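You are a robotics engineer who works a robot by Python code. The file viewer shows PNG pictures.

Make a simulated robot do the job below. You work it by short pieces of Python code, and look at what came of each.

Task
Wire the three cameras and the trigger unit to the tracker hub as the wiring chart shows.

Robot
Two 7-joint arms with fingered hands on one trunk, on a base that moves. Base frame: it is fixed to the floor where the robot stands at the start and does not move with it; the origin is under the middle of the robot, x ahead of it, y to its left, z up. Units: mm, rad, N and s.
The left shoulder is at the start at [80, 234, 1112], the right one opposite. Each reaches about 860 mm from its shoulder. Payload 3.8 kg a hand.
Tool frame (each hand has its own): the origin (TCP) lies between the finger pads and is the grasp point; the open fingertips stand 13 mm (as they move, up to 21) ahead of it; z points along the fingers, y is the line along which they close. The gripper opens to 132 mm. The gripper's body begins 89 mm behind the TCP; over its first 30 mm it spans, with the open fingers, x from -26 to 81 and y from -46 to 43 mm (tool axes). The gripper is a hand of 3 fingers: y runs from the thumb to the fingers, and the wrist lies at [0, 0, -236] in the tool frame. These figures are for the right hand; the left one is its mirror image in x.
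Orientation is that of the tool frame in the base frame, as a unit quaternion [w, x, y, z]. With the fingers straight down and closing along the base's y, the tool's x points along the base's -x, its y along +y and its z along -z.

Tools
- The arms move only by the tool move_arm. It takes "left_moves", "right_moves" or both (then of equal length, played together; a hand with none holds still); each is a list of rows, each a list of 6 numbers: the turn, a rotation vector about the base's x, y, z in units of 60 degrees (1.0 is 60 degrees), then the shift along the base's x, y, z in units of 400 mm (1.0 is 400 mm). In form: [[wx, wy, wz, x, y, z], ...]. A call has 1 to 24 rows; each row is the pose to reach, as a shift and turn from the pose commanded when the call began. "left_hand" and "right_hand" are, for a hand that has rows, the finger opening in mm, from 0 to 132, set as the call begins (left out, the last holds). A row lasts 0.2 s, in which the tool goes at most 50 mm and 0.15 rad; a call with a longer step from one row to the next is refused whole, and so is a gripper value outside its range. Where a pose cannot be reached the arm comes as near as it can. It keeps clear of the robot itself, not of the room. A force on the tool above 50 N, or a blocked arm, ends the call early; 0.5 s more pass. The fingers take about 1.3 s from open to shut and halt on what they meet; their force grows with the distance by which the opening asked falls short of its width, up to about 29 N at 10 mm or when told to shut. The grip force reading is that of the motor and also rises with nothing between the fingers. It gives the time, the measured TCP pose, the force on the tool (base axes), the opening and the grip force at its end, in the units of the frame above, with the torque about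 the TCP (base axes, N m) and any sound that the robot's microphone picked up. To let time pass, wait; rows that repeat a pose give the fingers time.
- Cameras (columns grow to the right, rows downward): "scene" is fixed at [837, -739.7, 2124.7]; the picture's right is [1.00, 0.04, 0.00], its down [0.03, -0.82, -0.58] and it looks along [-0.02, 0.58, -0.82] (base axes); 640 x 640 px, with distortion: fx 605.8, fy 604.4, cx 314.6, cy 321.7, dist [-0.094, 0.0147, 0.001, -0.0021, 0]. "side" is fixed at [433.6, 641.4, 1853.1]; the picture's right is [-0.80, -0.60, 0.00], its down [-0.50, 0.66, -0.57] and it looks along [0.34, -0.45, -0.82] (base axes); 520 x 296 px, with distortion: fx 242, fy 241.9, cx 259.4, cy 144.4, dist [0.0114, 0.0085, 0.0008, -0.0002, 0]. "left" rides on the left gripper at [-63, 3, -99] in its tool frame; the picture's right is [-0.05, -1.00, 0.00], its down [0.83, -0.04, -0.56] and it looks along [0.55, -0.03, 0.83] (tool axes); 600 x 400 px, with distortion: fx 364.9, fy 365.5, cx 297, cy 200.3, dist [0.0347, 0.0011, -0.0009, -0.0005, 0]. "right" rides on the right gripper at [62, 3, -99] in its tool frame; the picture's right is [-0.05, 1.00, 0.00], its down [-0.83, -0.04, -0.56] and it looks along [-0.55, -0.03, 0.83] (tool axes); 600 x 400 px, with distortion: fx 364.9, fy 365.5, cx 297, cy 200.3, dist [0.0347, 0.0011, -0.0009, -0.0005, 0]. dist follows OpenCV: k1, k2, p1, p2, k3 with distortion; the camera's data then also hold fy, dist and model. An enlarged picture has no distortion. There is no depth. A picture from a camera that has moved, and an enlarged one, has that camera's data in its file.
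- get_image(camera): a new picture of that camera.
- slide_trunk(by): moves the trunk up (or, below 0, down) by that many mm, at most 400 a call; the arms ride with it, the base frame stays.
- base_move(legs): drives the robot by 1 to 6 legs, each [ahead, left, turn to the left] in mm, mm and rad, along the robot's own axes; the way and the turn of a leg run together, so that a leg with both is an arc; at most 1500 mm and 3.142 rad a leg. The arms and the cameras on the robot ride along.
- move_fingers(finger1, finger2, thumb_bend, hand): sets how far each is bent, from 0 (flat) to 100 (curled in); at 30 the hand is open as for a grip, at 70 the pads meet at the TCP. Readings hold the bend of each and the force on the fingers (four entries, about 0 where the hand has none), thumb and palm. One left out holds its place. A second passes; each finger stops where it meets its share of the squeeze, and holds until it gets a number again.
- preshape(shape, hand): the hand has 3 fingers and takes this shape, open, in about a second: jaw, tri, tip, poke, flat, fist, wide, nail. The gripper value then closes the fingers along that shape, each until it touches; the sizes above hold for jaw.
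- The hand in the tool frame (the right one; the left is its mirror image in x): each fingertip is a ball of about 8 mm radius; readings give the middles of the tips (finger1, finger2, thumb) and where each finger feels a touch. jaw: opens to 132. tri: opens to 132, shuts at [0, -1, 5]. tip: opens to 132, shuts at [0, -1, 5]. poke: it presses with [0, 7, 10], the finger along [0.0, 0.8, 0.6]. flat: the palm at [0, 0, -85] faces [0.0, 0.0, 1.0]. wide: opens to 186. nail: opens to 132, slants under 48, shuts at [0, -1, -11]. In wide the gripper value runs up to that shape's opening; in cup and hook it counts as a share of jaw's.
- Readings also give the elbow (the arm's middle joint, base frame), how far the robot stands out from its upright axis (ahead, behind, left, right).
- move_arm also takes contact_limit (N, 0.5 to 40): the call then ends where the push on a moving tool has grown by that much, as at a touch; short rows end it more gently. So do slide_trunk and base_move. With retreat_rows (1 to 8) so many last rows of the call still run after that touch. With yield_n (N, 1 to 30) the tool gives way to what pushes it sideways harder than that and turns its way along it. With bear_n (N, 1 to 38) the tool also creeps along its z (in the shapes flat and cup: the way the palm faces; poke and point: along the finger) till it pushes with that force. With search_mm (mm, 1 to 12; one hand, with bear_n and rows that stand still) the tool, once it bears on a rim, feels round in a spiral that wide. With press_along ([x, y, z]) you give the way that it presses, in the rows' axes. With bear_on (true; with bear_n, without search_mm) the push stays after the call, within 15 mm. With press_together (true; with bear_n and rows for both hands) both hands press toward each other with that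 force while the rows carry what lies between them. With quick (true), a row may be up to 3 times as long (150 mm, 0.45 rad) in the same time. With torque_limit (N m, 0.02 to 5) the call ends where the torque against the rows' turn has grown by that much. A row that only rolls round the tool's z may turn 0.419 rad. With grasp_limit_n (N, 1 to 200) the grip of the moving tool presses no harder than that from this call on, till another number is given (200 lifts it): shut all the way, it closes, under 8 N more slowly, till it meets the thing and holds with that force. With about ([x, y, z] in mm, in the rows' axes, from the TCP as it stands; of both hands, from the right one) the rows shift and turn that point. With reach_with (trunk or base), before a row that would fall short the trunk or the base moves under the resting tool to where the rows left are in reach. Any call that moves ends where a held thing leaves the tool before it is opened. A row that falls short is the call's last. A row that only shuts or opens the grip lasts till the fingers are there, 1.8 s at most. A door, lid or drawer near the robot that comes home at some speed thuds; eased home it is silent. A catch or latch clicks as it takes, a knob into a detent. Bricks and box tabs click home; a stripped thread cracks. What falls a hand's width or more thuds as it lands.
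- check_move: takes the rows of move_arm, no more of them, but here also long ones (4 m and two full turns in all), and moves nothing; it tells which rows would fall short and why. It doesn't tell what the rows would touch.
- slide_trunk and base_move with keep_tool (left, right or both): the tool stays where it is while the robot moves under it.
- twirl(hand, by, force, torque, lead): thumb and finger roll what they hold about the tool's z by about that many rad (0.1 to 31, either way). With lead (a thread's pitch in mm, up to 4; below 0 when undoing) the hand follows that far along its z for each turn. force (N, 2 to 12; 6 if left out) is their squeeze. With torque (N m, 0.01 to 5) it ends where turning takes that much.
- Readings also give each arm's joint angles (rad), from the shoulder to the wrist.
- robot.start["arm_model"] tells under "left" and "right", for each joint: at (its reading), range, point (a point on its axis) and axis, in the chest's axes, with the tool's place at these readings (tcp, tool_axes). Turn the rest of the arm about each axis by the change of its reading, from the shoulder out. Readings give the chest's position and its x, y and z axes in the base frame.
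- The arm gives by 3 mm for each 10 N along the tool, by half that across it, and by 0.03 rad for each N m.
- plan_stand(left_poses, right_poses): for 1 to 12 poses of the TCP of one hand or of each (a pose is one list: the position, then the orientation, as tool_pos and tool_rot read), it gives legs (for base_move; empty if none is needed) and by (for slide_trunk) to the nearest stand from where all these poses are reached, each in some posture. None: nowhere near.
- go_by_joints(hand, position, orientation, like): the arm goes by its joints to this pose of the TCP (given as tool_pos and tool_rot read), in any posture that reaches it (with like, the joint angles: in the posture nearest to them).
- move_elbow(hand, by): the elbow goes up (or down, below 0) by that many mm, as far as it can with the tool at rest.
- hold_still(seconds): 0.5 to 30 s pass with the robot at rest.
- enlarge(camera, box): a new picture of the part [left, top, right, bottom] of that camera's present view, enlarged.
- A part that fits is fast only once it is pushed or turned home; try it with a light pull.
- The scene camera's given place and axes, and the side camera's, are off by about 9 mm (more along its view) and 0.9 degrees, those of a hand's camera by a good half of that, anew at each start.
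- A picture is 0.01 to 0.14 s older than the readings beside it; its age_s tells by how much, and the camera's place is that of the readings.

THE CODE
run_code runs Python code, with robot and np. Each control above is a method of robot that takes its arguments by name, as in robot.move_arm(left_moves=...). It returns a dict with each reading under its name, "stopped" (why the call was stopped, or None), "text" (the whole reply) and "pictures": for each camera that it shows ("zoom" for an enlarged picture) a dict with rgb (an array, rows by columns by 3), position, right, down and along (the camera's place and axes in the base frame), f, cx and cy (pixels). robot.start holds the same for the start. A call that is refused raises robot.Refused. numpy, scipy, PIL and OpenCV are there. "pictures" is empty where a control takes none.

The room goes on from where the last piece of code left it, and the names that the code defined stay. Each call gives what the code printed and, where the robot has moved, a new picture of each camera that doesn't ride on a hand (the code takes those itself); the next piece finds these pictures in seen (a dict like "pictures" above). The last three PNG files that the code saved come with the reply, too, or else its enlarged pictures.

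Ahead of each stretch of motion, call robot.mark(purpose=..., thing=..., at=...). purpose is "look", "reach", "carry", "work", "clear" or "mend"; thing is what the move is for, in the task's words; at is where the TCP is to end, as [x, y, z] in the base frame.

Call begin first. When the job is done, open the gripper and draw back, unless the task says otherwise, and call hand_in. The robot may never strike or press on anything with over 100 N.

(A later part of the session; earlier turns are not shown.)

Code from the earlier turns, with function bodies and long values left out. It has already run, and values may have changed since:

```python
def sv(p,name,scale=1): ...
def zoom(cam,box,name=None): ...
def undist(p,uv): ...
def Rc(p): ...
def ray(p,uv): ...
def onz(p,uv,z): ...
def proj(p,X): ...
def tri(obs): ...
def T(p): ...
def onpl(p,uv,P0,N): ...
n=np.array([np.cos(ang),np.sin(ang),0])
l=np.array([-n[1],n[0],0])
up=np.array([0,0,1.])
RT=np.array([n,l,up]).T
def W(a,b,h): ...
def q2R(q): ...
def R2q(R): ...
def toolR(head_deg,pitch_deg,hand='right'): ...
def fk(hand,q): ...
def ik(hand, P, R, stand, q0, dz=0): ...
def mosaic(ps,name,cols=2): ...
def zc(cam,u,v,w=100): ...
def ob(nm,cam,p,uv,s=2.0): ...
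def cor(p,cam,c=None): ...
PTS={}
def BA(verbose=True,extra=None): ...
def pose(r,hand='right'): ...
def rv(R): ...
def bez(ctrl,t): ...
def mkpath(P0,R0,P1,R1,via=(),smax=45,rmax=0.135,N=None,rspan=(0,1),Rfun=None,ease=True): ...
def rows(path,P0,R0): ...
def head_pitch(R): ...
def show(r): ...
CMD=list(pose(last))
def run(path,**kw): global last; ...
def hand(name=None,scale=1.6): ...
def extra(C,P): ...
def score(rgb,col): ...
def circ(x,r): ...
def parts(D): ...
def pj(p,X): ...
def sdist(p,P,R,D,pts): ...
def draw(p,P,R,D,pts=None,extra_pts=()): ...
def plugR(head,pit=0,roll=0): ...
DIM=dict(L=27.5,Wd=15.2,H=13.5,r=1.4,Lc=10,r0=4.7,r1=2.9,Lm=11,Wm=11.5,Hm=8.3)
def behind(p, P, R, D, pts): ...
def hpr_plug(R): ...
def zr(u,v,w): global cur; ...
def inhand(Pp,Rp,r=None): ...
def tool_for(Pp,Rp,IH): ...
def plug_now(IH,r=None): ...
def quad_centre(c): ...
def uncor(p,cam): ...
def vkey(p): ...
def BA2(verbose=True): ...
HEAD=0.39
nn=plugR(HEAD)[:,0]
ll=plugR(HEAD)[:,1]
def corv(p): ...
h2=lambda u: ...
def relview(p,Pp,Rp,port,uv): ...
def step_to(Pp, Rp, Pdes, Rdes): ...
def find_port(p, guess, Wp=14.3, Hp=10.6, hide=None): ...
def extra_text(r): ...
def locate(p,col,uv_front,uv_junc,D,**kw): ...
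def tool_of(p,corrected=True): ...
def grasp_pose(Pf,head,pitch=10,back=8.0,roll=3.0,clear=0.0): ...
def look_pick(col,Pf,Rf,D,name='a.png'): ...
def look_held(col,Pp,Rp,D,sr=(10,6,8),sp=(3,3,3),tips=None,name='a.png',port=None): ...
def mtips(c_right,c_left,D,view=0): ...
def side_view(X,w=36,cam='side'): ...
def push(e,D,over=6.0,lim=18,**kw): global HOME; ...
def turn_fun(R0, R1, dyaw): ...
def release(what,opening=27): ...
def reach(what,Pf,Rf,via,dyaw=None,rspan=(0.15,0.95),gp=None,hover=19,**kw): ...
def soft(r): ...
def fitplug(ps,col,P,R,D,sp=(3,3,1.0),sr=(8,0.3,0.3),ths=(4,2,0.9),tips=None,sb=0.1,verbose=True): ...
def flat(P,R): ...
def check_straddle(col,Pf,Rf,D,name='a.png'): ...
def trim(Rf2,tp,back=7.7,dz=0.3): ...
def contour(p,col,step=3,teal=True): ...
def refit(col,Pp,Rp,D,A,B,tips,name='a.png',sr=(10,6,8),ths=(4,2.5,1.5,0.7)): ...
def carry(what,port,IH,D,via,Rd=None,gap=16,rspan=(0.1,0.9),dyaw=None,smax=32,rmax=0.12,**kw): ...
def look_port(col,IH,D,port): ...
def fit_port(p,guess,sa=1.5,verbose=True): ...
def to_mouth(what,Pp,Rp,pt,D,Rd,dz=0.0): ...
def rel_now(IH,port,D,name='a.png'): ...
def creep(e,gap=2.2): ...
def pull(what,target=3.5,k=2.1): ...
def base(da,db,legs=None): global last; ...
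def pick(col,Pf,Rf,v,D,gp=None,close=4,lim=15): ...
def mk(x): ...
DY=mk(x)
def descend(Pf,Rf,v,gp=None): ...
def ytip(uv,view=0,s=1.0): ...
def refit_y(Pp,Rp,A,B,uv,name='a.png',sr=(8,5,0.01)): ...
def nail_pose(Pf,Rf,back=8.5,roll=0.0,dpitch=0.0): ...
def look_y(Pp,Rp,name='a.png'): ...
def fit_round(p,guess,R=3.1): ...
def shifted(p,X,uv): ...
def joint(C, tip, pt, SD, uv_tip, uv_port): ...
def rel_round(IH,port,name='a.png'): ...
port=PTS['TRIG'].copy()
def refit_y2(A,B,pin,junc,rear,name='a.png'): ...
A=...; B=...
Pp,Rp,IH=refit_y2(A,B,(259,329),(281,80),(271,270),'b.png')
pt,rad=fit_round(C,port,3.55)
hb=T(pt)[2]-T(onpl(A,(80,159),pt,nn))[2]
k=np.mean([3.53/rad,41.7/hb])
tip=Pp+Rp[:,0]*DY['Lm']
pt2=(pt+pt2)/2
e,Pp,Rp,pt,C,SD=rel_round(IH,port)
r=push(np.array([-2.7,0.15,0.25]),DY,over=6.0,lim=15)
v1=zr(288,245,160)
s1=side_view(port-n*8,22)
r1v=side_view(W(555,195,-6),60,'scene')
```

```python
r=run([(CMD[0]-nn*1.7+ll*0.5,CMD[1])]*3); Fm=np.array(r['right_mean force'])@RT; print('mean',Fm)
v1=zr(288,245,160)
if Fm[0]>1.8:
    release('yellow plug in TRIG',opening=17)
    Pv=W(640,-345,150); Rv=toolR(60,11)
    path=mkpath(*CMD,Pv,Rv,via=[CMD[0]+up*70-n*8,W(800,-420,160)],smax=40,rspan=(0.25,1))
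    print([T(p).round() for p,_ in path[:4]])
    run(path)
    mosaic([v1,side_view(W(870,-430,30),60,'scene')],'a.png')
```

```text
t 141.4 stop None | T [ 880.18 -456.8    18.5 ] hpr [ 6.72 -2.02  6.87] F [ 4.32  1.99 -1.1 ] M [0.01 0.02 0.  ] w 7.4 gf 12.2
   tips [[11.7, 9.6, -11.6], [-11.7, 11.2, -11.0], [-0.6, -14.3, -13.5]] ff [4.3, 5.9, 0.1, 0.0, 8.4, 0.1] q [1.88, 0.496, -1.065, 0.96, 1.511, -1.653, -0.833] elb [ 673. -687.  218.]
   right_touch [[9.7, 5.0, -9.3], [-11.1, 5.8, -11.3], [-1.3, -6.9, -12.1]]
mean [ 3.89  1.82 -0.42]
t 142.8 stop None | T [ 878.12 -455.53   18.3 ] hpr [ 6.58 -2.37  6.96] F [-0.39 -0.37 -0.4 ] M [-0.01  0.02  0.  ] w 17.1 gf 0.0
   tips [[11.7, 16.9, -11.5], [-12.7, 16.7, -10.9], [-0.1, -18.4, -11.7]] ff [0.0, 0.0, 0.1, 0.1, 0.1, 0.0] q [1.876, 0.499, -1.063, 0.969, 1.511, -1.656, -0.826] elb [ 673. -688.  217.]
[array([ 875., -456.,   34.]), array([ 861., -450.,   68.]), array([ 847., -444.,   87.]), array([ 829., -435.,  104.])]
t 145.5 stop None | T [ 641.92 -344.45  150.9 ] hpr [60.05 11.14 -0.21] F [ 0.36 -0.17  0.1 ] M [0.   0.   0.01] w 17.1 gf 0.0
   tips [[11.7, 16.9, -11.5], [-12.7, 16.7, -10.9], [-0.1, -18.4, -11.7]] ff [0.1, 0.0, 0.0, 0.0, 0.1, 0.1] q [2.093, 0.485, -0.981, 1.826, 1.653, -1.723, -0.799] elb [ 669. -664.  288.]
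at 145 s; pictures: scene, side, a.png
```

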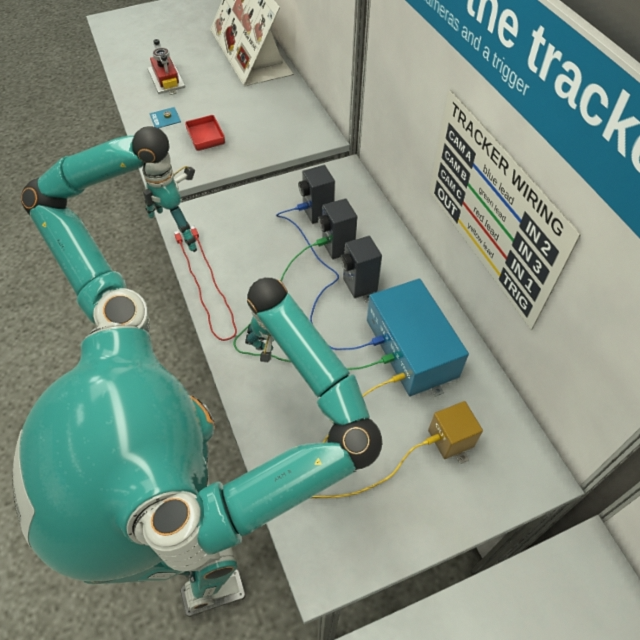

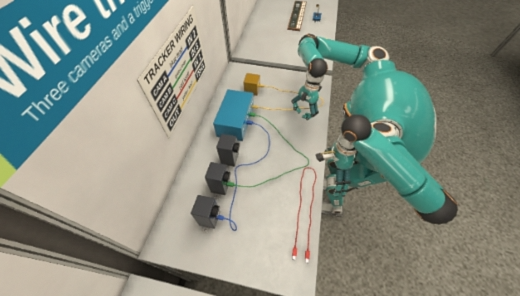

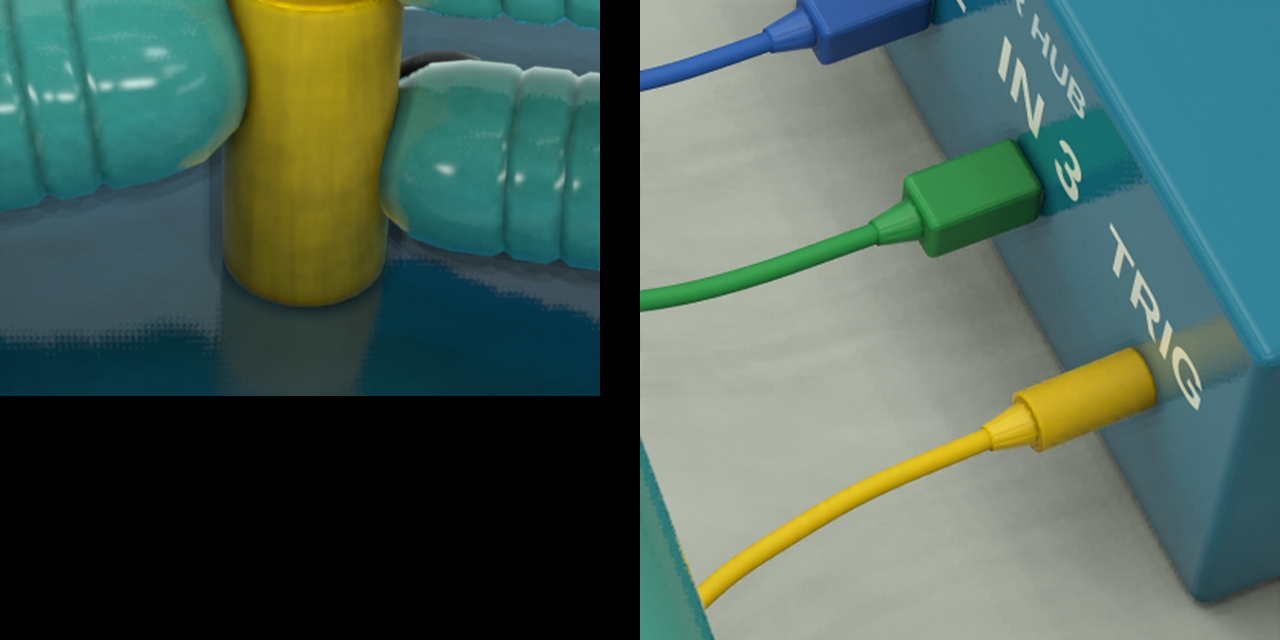

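```python
Pf,Rf,cp=locate(r1v,'red',(370,232),(420,352),DIM,ths=(3,1.5)); Pf,Rf=flat(Pf,Rf)
Pr1,Rr1,_=locate(r1v,'red',(196,284),(247,402),DIM,ths=(3,1.5))
GP=dict(pitch=11,back=7.8,roll=1.5,clear=1.3)
robot.mark(purpose='reach',thing='red lead, first plug',at=[float(v) for v in grasp_pose(Pf,hpr_plug(Rf)[0],**GP)[0]])
r=robot.preshape(shape='tip',hand='right'); last=r
base(-28,490)
Pg,Rg=grasp_pose(Pf,hpr_plug(Rf)[0],**GP); Ph=Pg+up*19
path=mkpath(*CMD,Ph,Rg,via=[Ph+up*110],smax=28)
chk=robot.check_move(right_moves=rows(path,*CMD))['text']; print(len(path),chk[:200])
if chk.startswith('every'):
    run(path+[path[-1]],right_hand=27)
    Pf,Rf,v=look_pick('red',Pf,Rf,DIM)
```

```text
plug [574.69 213.29  -6.5 ] [91.15 -0.03  0.06] dx [ 0.66  0.02  0.    0.25  0.03  0.06 -0.02] sd [0.32 0.18 0.3  0.42 0.29 0.29] n [58] mad 0.054
plug [526.6  212.25  -6.5 ] [91.17  0.04 -0.07] dx [-0.38 -0.36 -0.   -1.12 -0.04 -0.07 -0.02] sd [0.32 0.1  0.3  0.33 0.29 0.28] n [93] mad 0.078
t 151.6 stop None | T [613.01 150.4  149.7 ] hpr [59.9  11.06 -0.11] F [-0.06  0.36  0.6 ] M [-0.01 -0.02  0.  ] w 131.6 gf 0.0
   tips [[11.6, 73.7, 4.4], [-10.9, 74.9, 5.3], [0.3, -75.3, 3.4]] ff [0.0, 0.0, 0.0, 0.0, 0.0, 0.1] q [2.091, 0.487, -0.979, 1.826, 1.655, -1.723, -0.799] elb [ 640. -168.  294.]
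stand [239.93  47.51] 0.08718519062539884
7 every row is in reach
right fingertips at the last pose, as now bent (base frame): [[380.0, 373.0, 891.0], [370.0, 394.0, 896.0], [510.0, 448.0, 891.0]]
t 153.7 stop None | T [576.45 194.8   19.3 ] hpr [90.96 10.84  1.55] F [-0.1   0.27 -0.7 ] M [0.01 0.02 0.02] w 30.8 gf 5.0
   tips [[12.0, 20.9, 5.3], [-12.4, 19.7, 4.3], [0.7, -27.1, 3.8]] ff [0.0, 0.0, 0.0, 0.1, 0.0, 0.0] q [1.88, 0.335, -1.147, 1.82, 1.477, -1.548, -1.295] elb [ 639. -139.  203.]
plug [577.81 211.98  -6.36] [91.26 -0.79 -0.32] dx [-1.37 -3.09  0.14  0.11  0.79 -0.32  0.09] sd [0.35 0.09 0.43 0.21 0.82 0.57] n [214] mad 0.075
at 154 s; pictures: scene, side, a.png
```

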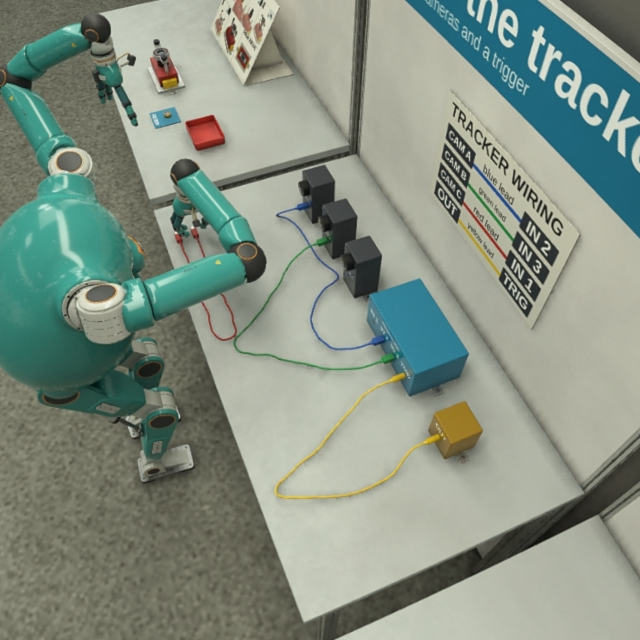

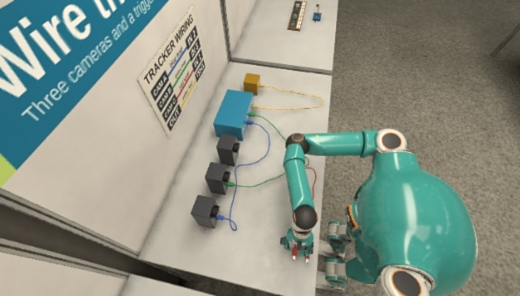

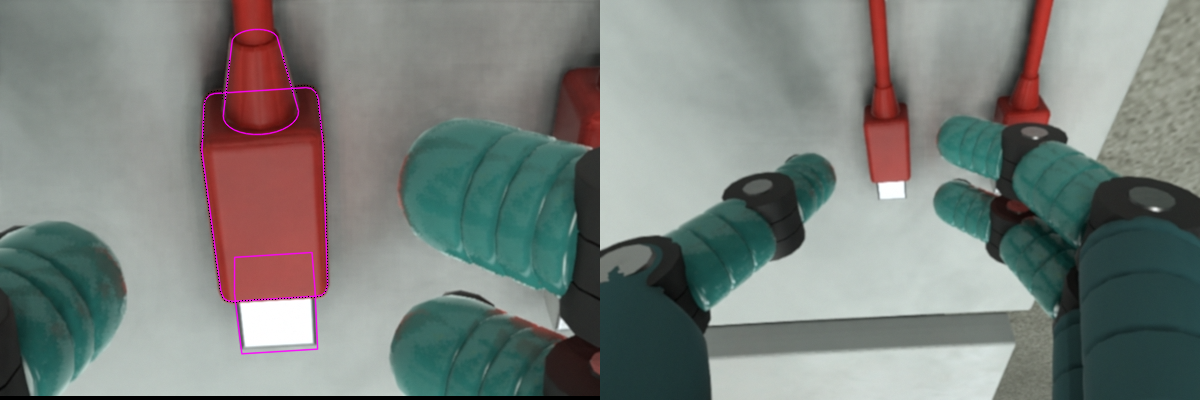

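```python
Pp,Rp,IH,_,A,B=pick('red',Pf,Rf,v,DIM,gp=GP)
```

```text
shift [ 2.84 -1.69  0.  ] 19.0
t 155.0 stop None | T [577.98 190.7    3.6 ] hpr [91.38 10.78  1.6 ] F [-0.6   0.61 -0.6 ] M [-0.01 -0.04 -0.01] w 27.2 gf 0.0
   tips [[12.0, 20.9, 5.3], [-11.6, 21.2, 5.5], [-0.3, -22.5, 3.7]] ff [0.0, 0.0, 0.0, 0.1, 0.0, 0.0] q [1.85, 0.34, -1.171, 1.826, 1.447, -1.527, -1.311] elb [ 641. -143.  193.]
plug [578.22 211.41  -6.38] [91.19 -1.14 -0.3 ] dx [-0.58 -0.39 -0.03 -0.07  0.35  0.02 -0.02] sd [0.5  0.09 0.5  0.2  0.73 0.54] n [221] mad 0.055
tips in plug frame [[-31.0, 23.5, 1.5], [-7.4, 23.5, 6.0], [-19.4, -21.5, 4.1]] centre 0.9709443566752647
t 156.3 stop None | T [578.16 190.61   3.9 ] hpr [91.37 10.84  1.51] F [-0.69  0.42  0.9 ] M [-0.03  0.    0.02] w 10.9 gf 10.8
   tips [[11.3, 13.2, 4.4], [-11.5, 14.0, 4.6], [0.0, -13.2, 3.8]] ff [2.6, 4.8, 0.0, 0.0, 7.1, 0.1] q [1.85, 0.342, -1.171, 1.826, 1.449, -1.527, -1.311] elb [ 641. -143.  193.]
   right_touch [[7.1, 9.4, 5.8], [-10.0, 8.6, 6.5], [-1.5, -6.6, 3.7]]
plug [579.48 210.69  -4.76] [84.06 -2.66 -0.94] dx [-0.78 -1.26  1.6  -7.12  1.57 -0.5  -0.1 ] sd [0.93 0.11 0.79 0.39 1.7  1.04] n [107, 128] mad 0.095
in hand [-17.79  -2.78  10.56] front ball [-9.06 16.6   4.32]
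at 156 s; pictures: scene, side, b.png, a.png
```

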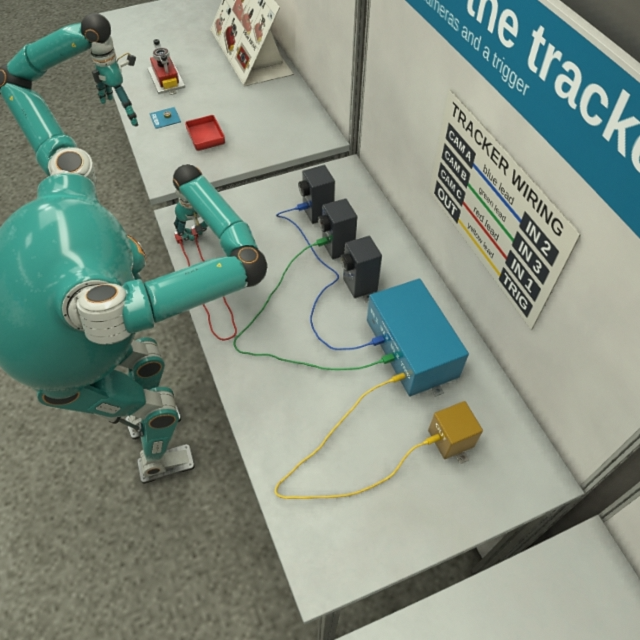

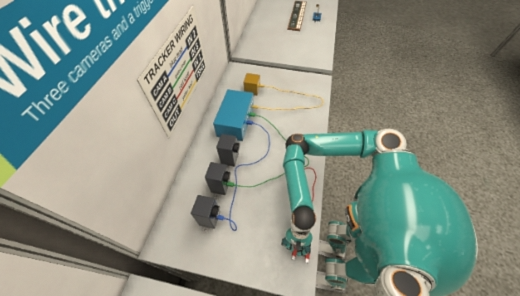

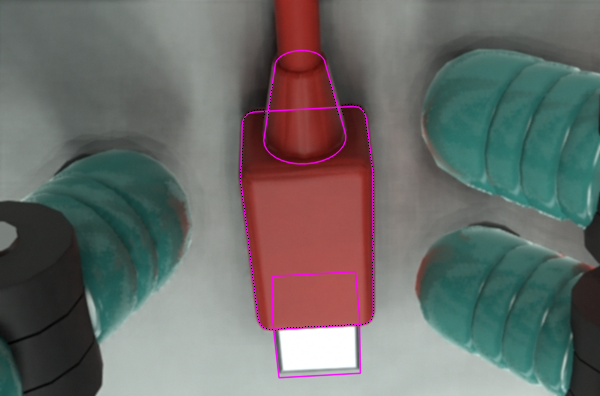

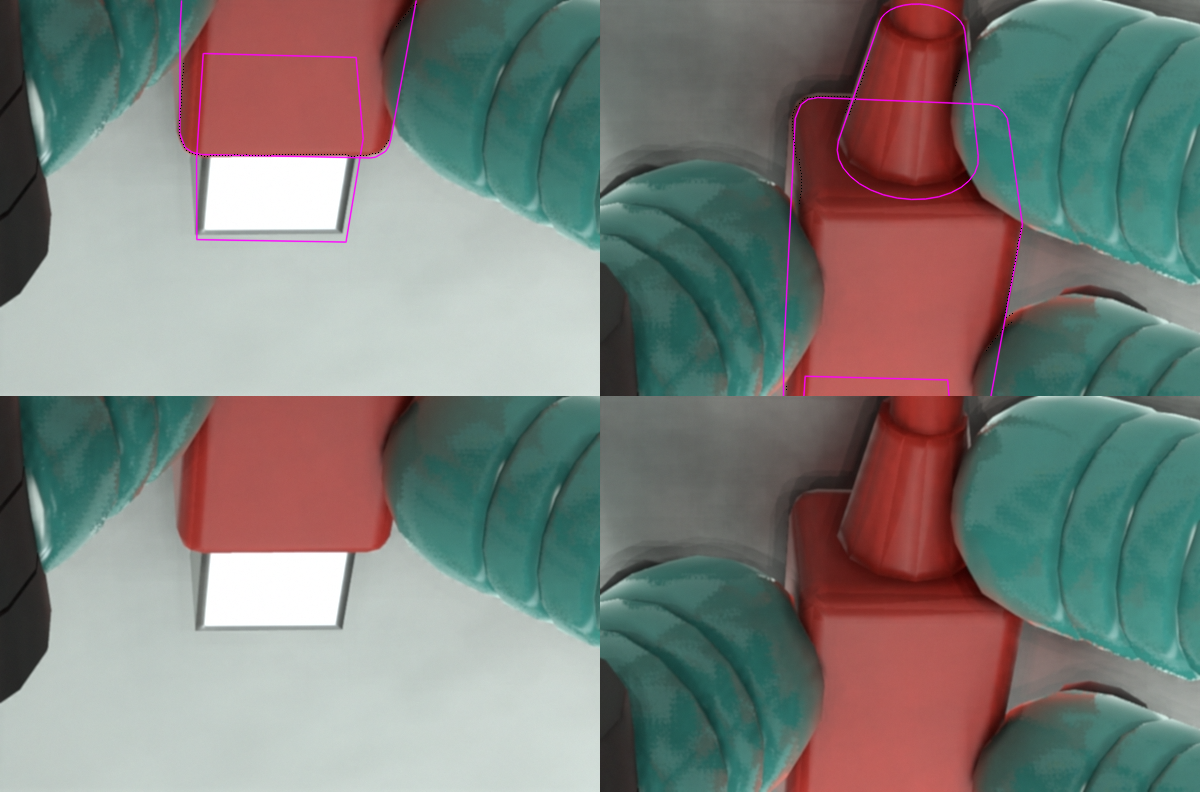

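```python
Pp,Rp,IH=refit('red',Pp,Rp,DIM,A,B,mtips((195,234),(343,233),DIM),name='b.png')
port=PTS['IN1'].copy()
r=carry('red lead plug to IN 1',port,IH,DIM,[CMD[0]+up*110+n*25,W(800,110,130),W(830,-170,100)],Rd=plugR(HEAD,0.5,-1.5),rspan=(0.08,0.85),smax=40,gap=16)
if r: Pp,Rp,pt,A,B=look_port('red',IH,DIM,port)
```

```text
plug [579.77 211.73  -5.51] [83.18 -0.03 -3.33] dx [ 1.1  -0.16 -0.71 -0.92 -2.62 -2.34 -0.03] sd [0.57 0.07 0.49 0.14 0.55 0.43] n [105, 111] mad 0.026
in hand [-18.67  -3.11  11.49] front ball [-10.18  16.36   6.17]
end [ 850.91 -293.06   38.43] [ 8.6 11.6  3.3]
18 [[583.0, 190.0, 18.0], [604.0, 182.0, 48.0], [630.0, 167.0, 68.0], [658.0, 144.0, 83.0], [684.0, 118.0, 92.0], [707.0, 88.0, 98.0], [728.0, 56.0, 101.0], [747.0, 22.0, 101.0], [763.0, -13.0, 100.0], [777.0, -49.0, 97.0], [788.0, -85.0, 93.0], [797.0, -122.0, 88.0], [805.0, -160.0, 82.0], [812.0, -197.0, 74.0], [818.0, -232.0, 65.0], [823.0, -261.0, 56.0], [839.0, -290.0, 43.0], [851.0, -293.0, 38.0]]
t 160.8 stop stopped in row 19 (right hand): the held thing left the tool; the commanded pose is now the measured one | T [ 852.47 -292.42   38.8 ] hpr [ 8.51 11.57  3.41] F [-0.17  1.07  0.7 ] M [ 0.01 -0.02 -0.03] w 4.4 gf 0.0
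   tips [[11.9, 10.1, 5.1], [-10.9, 10.2, 5.5], [0.0, -9.7, 4.3]] ff [0.0, 0.1, 0.0, 0.0, 0.1, 0.0] q [1.566, 1.292, -0.935, 1.433, 1.541, -1.487, -1.211] elb [ 535. -429.  232.]
numpy/_core/fromnumeric.py:3860: RuntimeWarning: Mean of empty slice.
  return _methods._mean(a, axis=axis, dtype=dtype,
numpy/_core/_methods.py:144: RuntimeWarning: invalid value encountered in scalar divide
  ret = ret.dtype.type(ret / rcount)
plug [ 869.75 -290.65   29.35] [6.   3.51 0.93] dx [-2.35  0.14 -1.92  5.61 -3.28  2.41  0.  ] sd [1.27 0.62 1.68 1.48 3.65 1.24] n [0, 48] mad nan
port match [90.15  0.25  0.05] tip rel port [-18.     2.94  -0.81]
at 161 s; pictures: scene, side, b.png, a.png
```

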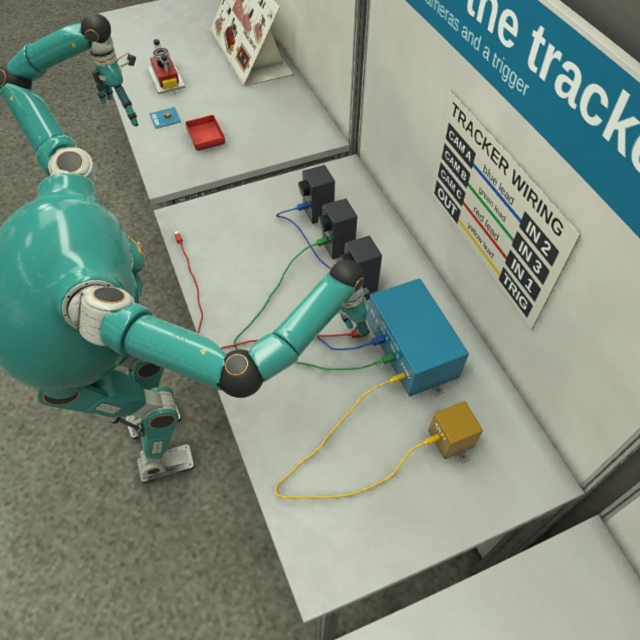

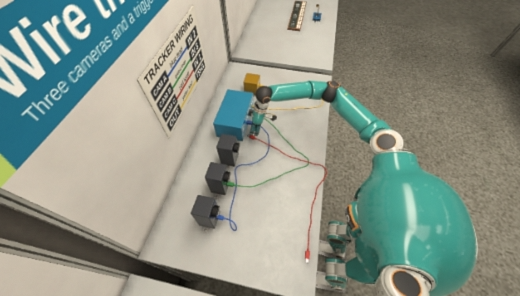

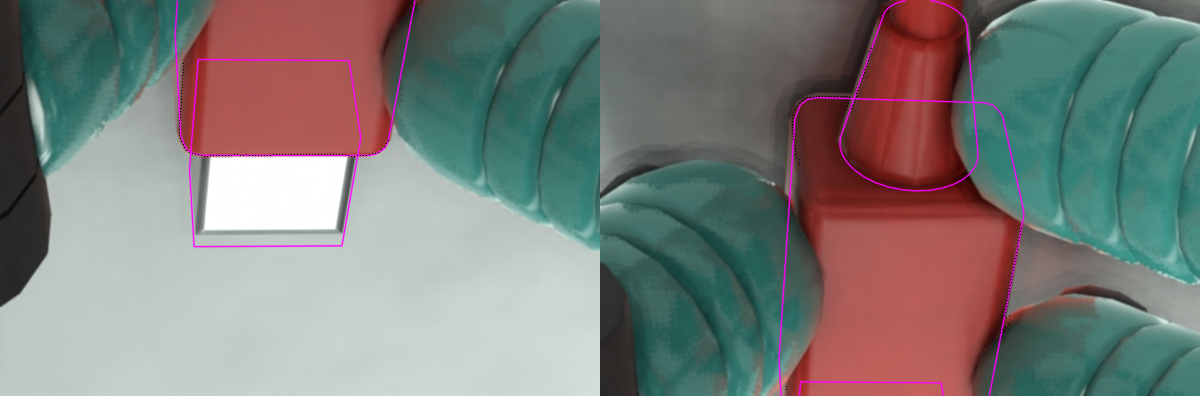

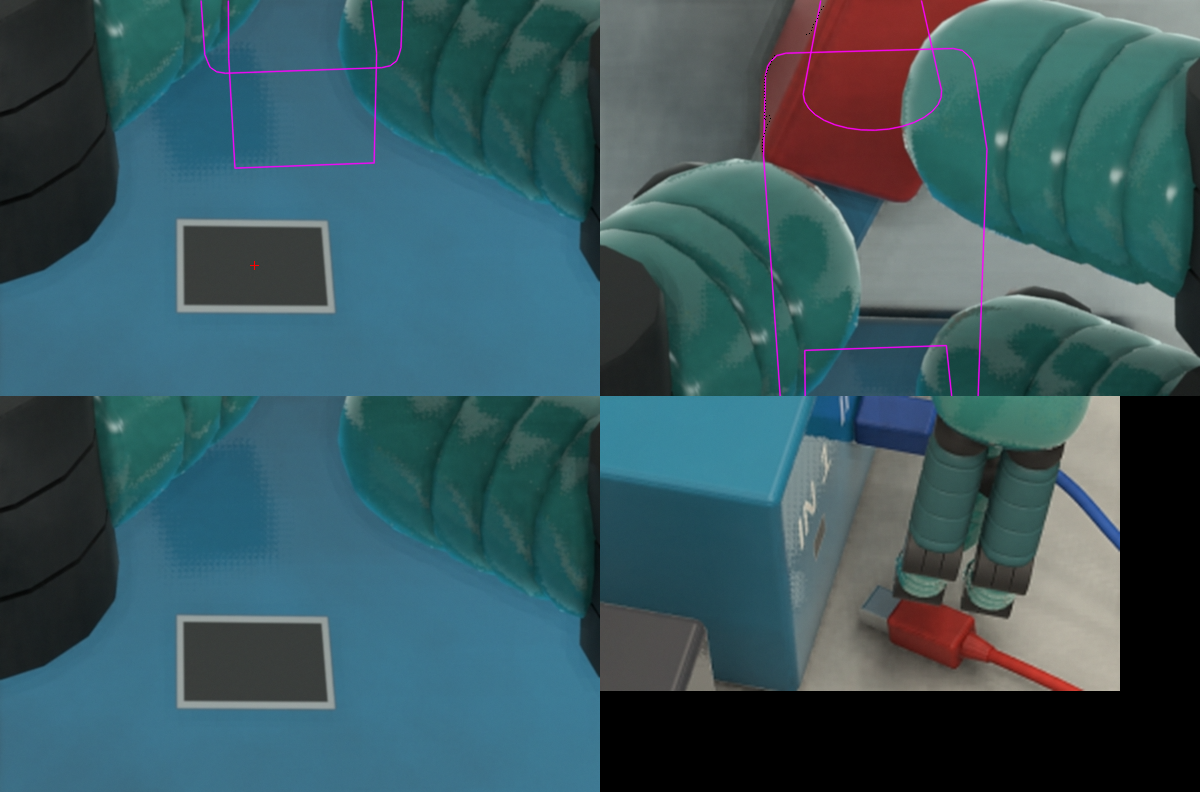

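```python
sA=side_view(W(860,-290,-6),36); sB=side_view(W(860,-290,-6),70,'scene')
hv=hand()
mosaic([sA,sB,hv],'a.png')
print(sA['rgb'].shape,sB['rgb'].shape, T(pose(last)[0]), head_pitch(pose(last)[1]))
```

```text
(295, 520, 3) (640, 640, 3) [ 852.47 -292.42   38.8 ] (np.float64(8.509249261578201), np.float64(11.573116628845076), np.float64(3.4114130489291288))
at 161 s; pictures: a.png
```

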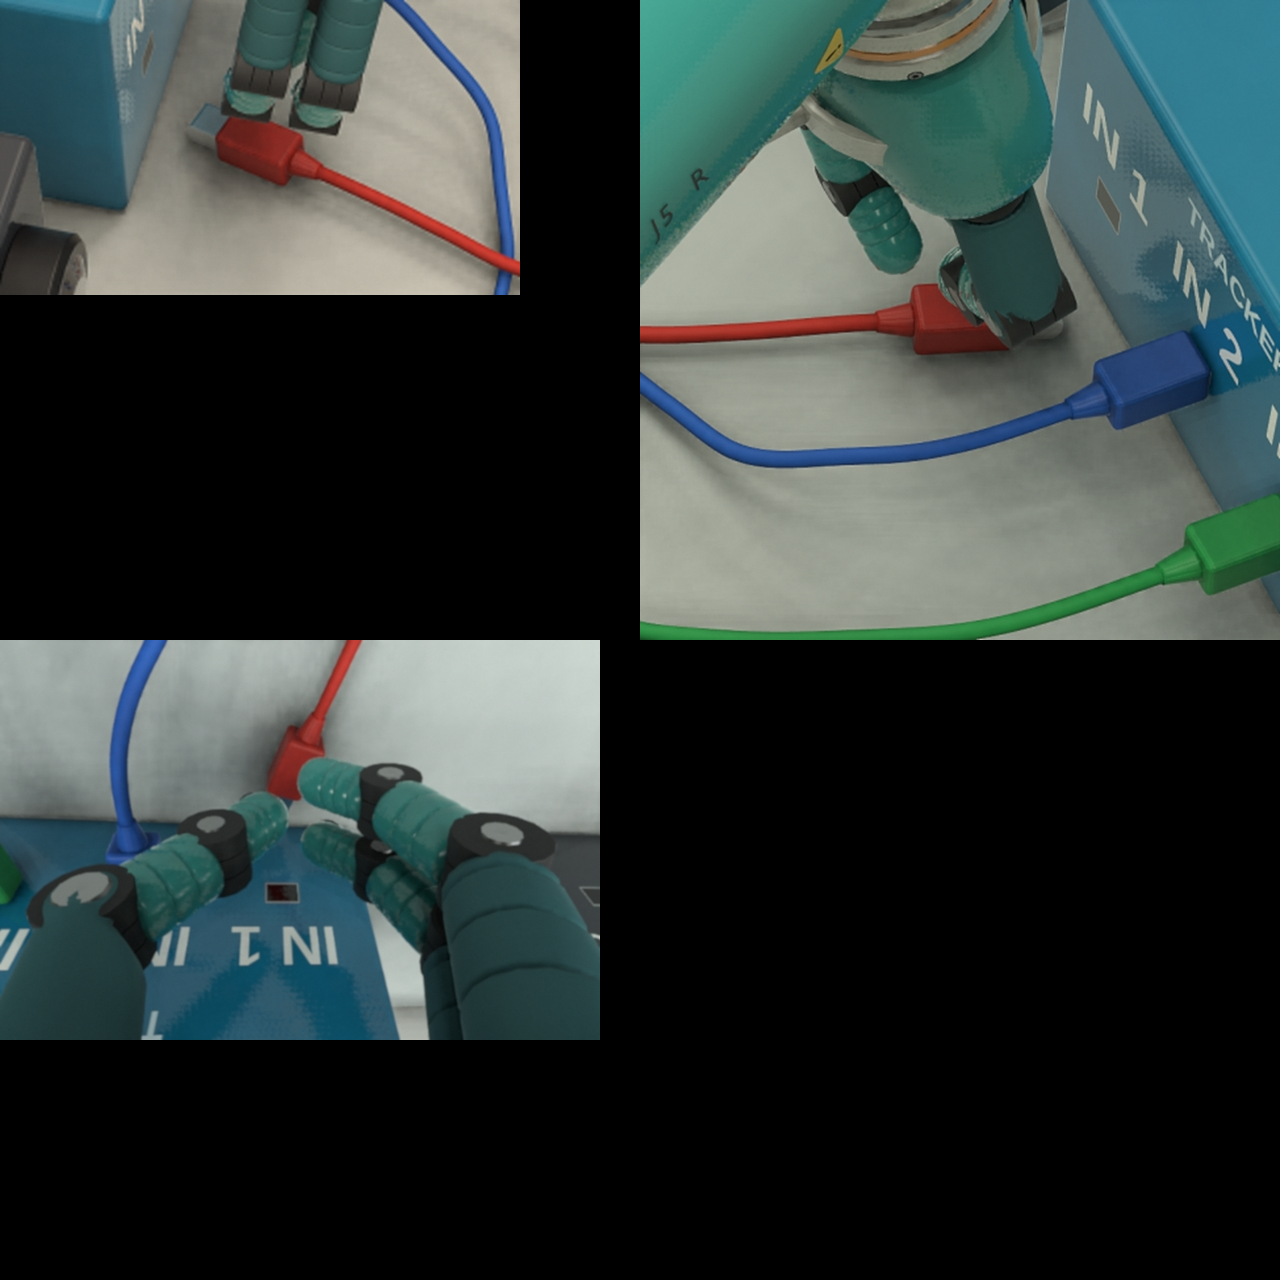

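```python
Pf,Rf,cp=locate(sA,'red',(203,125),(318,172),DIM)
v=zr(300,110,200)
Pf2,Rf2,cp=fitplug([v],'red',Pf,Rf,DIM,sp=(5,5,1),sr=(8,3,5),ths=(5,2.5,1.5,0.9))
Pf3,Rf3,cp3=fitplug([v,sA,sB],'red',Pf2,Rf2,DIM,sp=(5,5,2),sr=(8,5,10),ths=(3,1.5,0.9))
mosaic([draw(v,Pf2,Rf2,DIM,cp[0]),draw(sA,Pf2,Rf2,DIM),draw(sB,Pf2,Rf2,DIM),robot.get_image(camera='scene')['pictures']['scene']],'a.png')
```

```text
plug [ 875.15 -292.61   -6.51] [-15.07  -0.05   0.  ] dx [-0.72 -0.8  -0.01 -0.76  0.05  0.   -0.04] sd [0.15 0.25 0.3  0.48 0.3  0.3 ] n [69] mad 0.07
plug [ 872.87 -292.56   -6.29] [-16.64  -2.06  -0.44] dx [-2.21 -0.54  0.22 -1.57  2.01 -0.44 -0.  ] sd [0.48 0.22 0.71 0.46 1.34 0.94] n [133] mad 0.033
plug [ 873.5  -292.3    -6.97] [-16.29  -2.95  -3.12] dx [ 0.56  0.43 -0.66  0.35  0.89 -2.7   0.01] sd [0.08 0.1  0.16 0.25 0.47 0.94] n [130, 53, 68] mad 0.084
at 161 s; pictures: a.png
```

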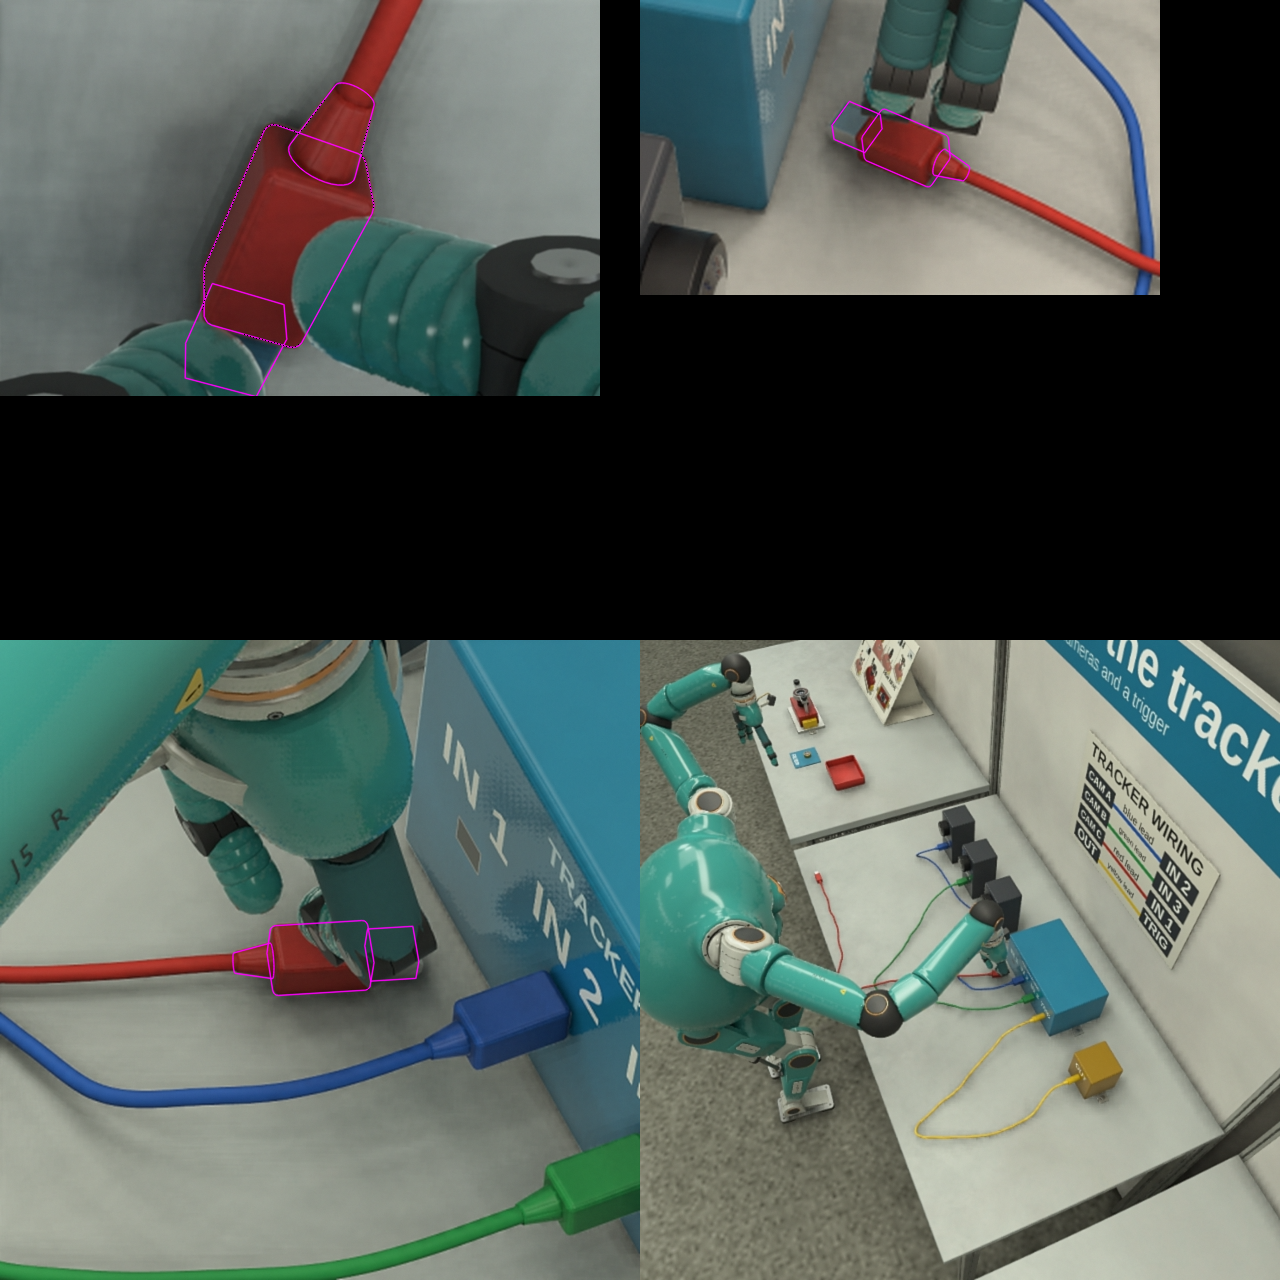

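```python
Pf,Rf=flat(Pf2,Rf2)
Pg,Rg=grasp_pose(Pf,hpr_plug(Rf)[0],**GP); Ph=Pg+up*19
print(T(Pg),T(CMD[0]))
path=mkpath(*CMD,Ph,Rg,via=[CMD[0]-n*3],smax=20,rmax=0.11)
print(len(path),robot.check_move(right_moves=rows(path,*CMD))['text'])
robot.mark(purpose='mend',thing='red plug that slipped',at=[float(x) for x in Pg])
r=run(path+[path[-1]],right_hand=26)
Pf,Rf,v=look_pick('red',Pf,Rf,DIM)
mosaic([draw(v,Pf,Rf,DIM),hand(),side_view(W(850,-300,10),50),side_view(W(850,-300,10),80,'scene')],'a.png')
```

```text
[ 853.   -286.65    1.55] [ 852.47 -292.42   38.8 ]
6 every row is in reach
right fingertips at the last pose, as now bent (base frame): [[883.0, 102.0, 890.0], [906.0, 105.0, 894.0], [897.0, 84.0, 893.0]]
t 162.2 stop None | T [ 854.05 -286.55   20.  ] hpr [-16.6  10.9   1.2] F [-0.04 -0.09  0.9 ] M [0.   0.01 0.02] w 26.1 gf 0.1
   tips [[12.0, 21.0, 5.6], [-11.7, 20.7, 5.5], [-0.8, -22.0, 3.8]] ff [0.1, 0.0, 0.0, 0.0, 0.0, 0.0] q [1.574, 1.239, -0.974, 1.468, 1.414, -1.525, -0.698] elb [ 545. -418.  228.]
plug [ 873.16 -292.58   -6.49] [-16.7   -1.04   0.05] dx [ 0.28  0.07  0.01 -0.07  1.04  0.05  0.04] sd [0.35 0.09 0.43 0.22 0.79 0.55] n [200] mad 0.044
at 162 s; pictures: scene, side, a.png
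```

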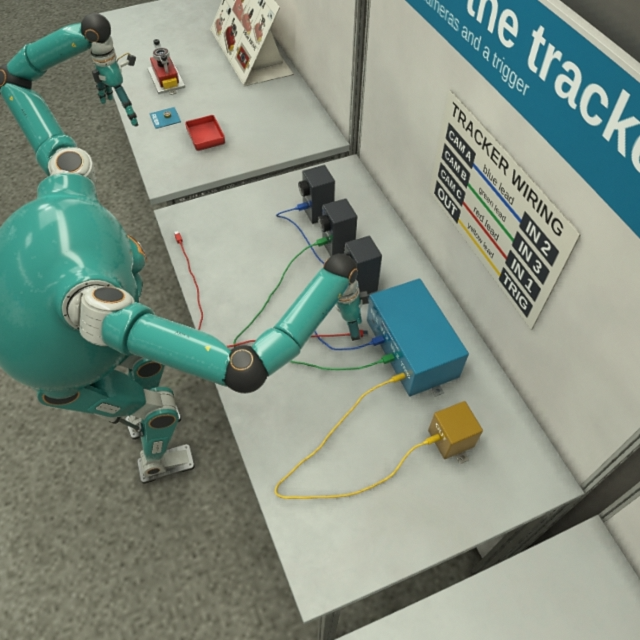

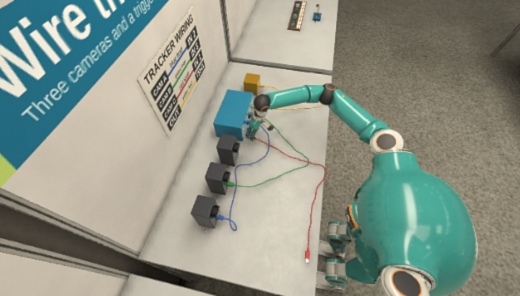

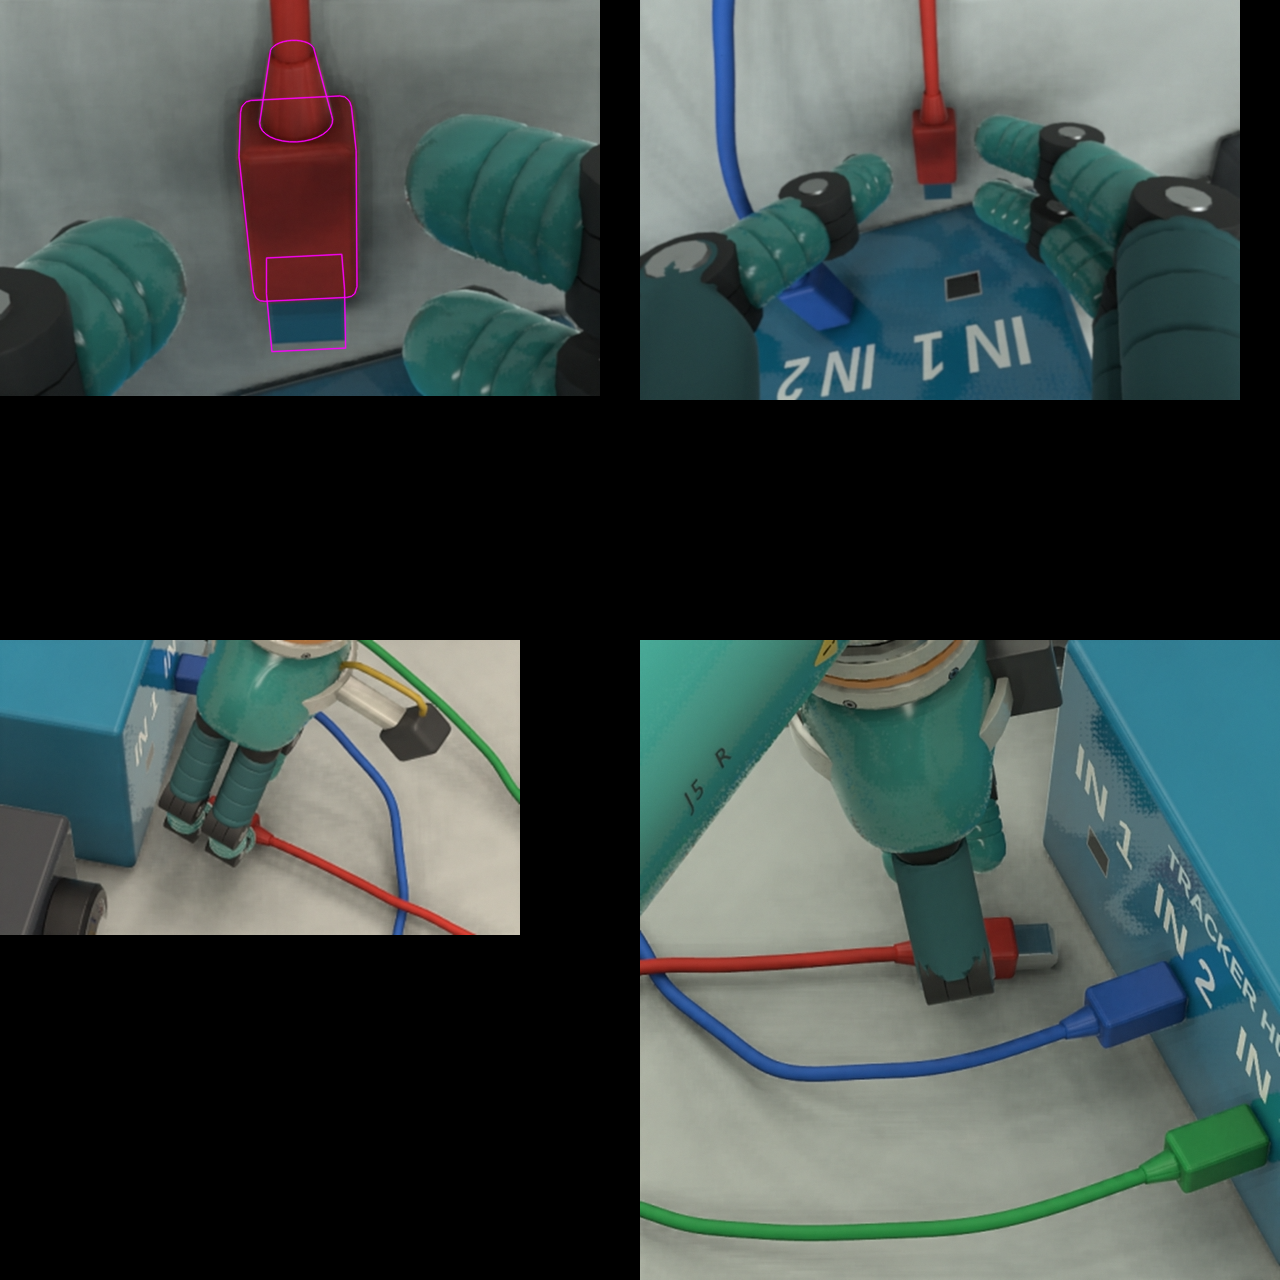

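```python
def descend2(Pf,Rf,v,gp=None,over=3.0,lead=1.0):
    Pg,Rg=grasp_pose(Pf,hpr_plug(Rf)[0],**(gp or GP)); Rh=plugR(hpr_plug(Rf)[0])
    d=Pg-tool_of(v)[0]+Rh@np.array([lead,0.2,0]); dxy=np.array([d[0],d[1],0]); dz=tool_of(v)[0][2]-Pg[2]; print('shift',dxy@RT,dz)
    zs=[dz*0.25,dz*0.5,dz*0.75,dz-2.0,dz-0.5,dz+1.0,dz+2.0,dz+over]
    path=[(CMD[0]+dxy*min(1,(i+1)/2)-up*z,Rg) for i,z in enumerate(zs)]
    r=run(path,contact_limit=2.0); CMD[1]=Rg
    return r
r=descend2(Pf,Rf,v)
P2,R2,tp=check_straddle('red',Pf,Rf,DIM,'b.png')
```

```text
shift [ 0.93 -0.6   0.  ] 19.64557516445086
t 164.4 stop stopped in row 8 (right hand): the force on the tool changed by as much as was asked; the commanded pose now lies on the row's line, as far along as the tool got | T [ 854.73 -286.97    1.9 ] hpr [-16.6   10.79   1.21] F [ 0.18 -0.08  0.6 ] M [ 0.    0.   -0.01] w 26.2 gf 0.0
   tips [[12.0, 21.0, 5.6], [-11.7, 20.7, 5.5], [-0.8, -22.0, 3.8]] ff [0.8, 0.0, 0.1, 0.1, 0.0, 0.1] q [1.538, 1.23, -0.977, 1.471, 1.395, -1.491, -0.695] elb [ 542. -421.  218.]
   right_touch [[15.0, 20.1, 14.5], None, None]
plug [ 873.49 -290.99   -6.67] [-16.8   -1.53  -0.38] dx [-0.14  1.62 -0.18 -0.1   0.49 -0.43 -0.04] sd [0.51 0.09 0.5  0.21 0.69 0.51] n [217] mad 0.043
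tips in plug frame [[-32.1, 22.2, -0.0], [-8.5, 22.2, 4.5], [-20.4, -22.8, 2.7]] centre -0.3139541913449655
at 164 s; pictures: scene, side, b.png
```

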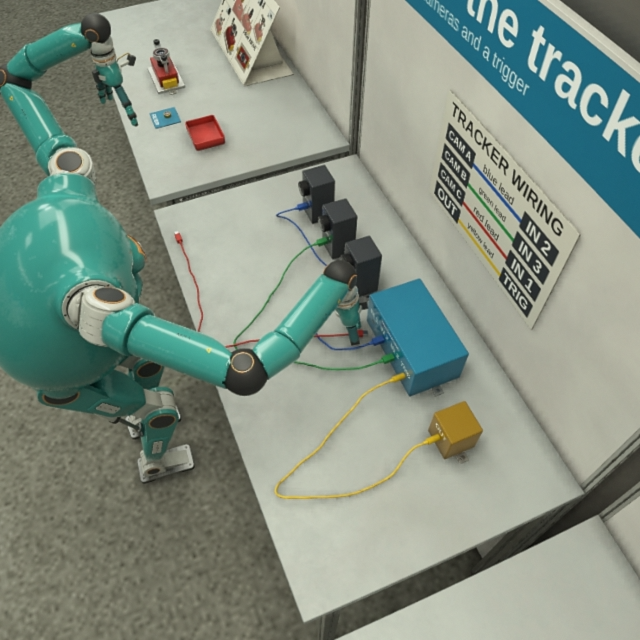

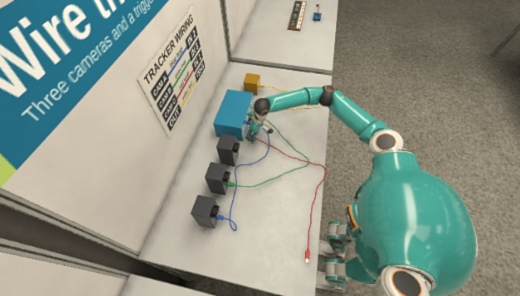

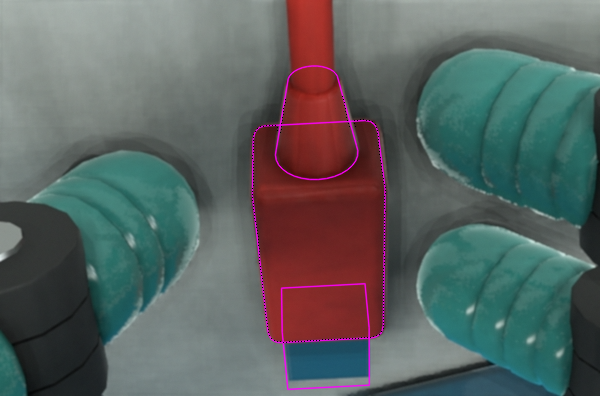

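```python
r=run([(CMD[0],CMD[1])],right_hand=4,grasp_limit_n=15)
Pp,Rp,IH,pt,A,B=look_held('red',P2,R2,DIM)
```

```text
t 165.5 stop None | T [ 854.73 -286.97    1.8 ] hpr [-16.6   10.79   1.21] F [ 0.44  0.24 -1.  ] M [0.04 0.01 0.02] w 10.4 gf 10.2
   tips [[11.6, 13.3, 5.1], [-12.3, 14.2, 6.2], [0.5, -12.9, 3.9]] ff [4.5, 6.7, 0.0, 0.0, 10.7, 0.0] q [1.538, 1.23, -0.977, 1.471, 1.395, -1.491, -0.695] elb [ 542. -421.  218.]
   right_touch [[10.5, 8.2, 7.0], [-11.4, 7.9, 5.2], [-0.7, -6.3, 4.2]]
plug [ 872.2  -293.5    -5.95] [-24.39  -1.75  -1.06] dx [-0.53 -2.79  0.69 -7.58  0.29 -0.48 -0.06] sd [0.9  0.1  0.75 0.32 1.5  0.85] n [111, 88] mad 0.061
in hand [-19.22  -3.22   9.82] front ball [-10.45  16.82   3.42]
at 165 s; pictures: scene, side, a.png
```

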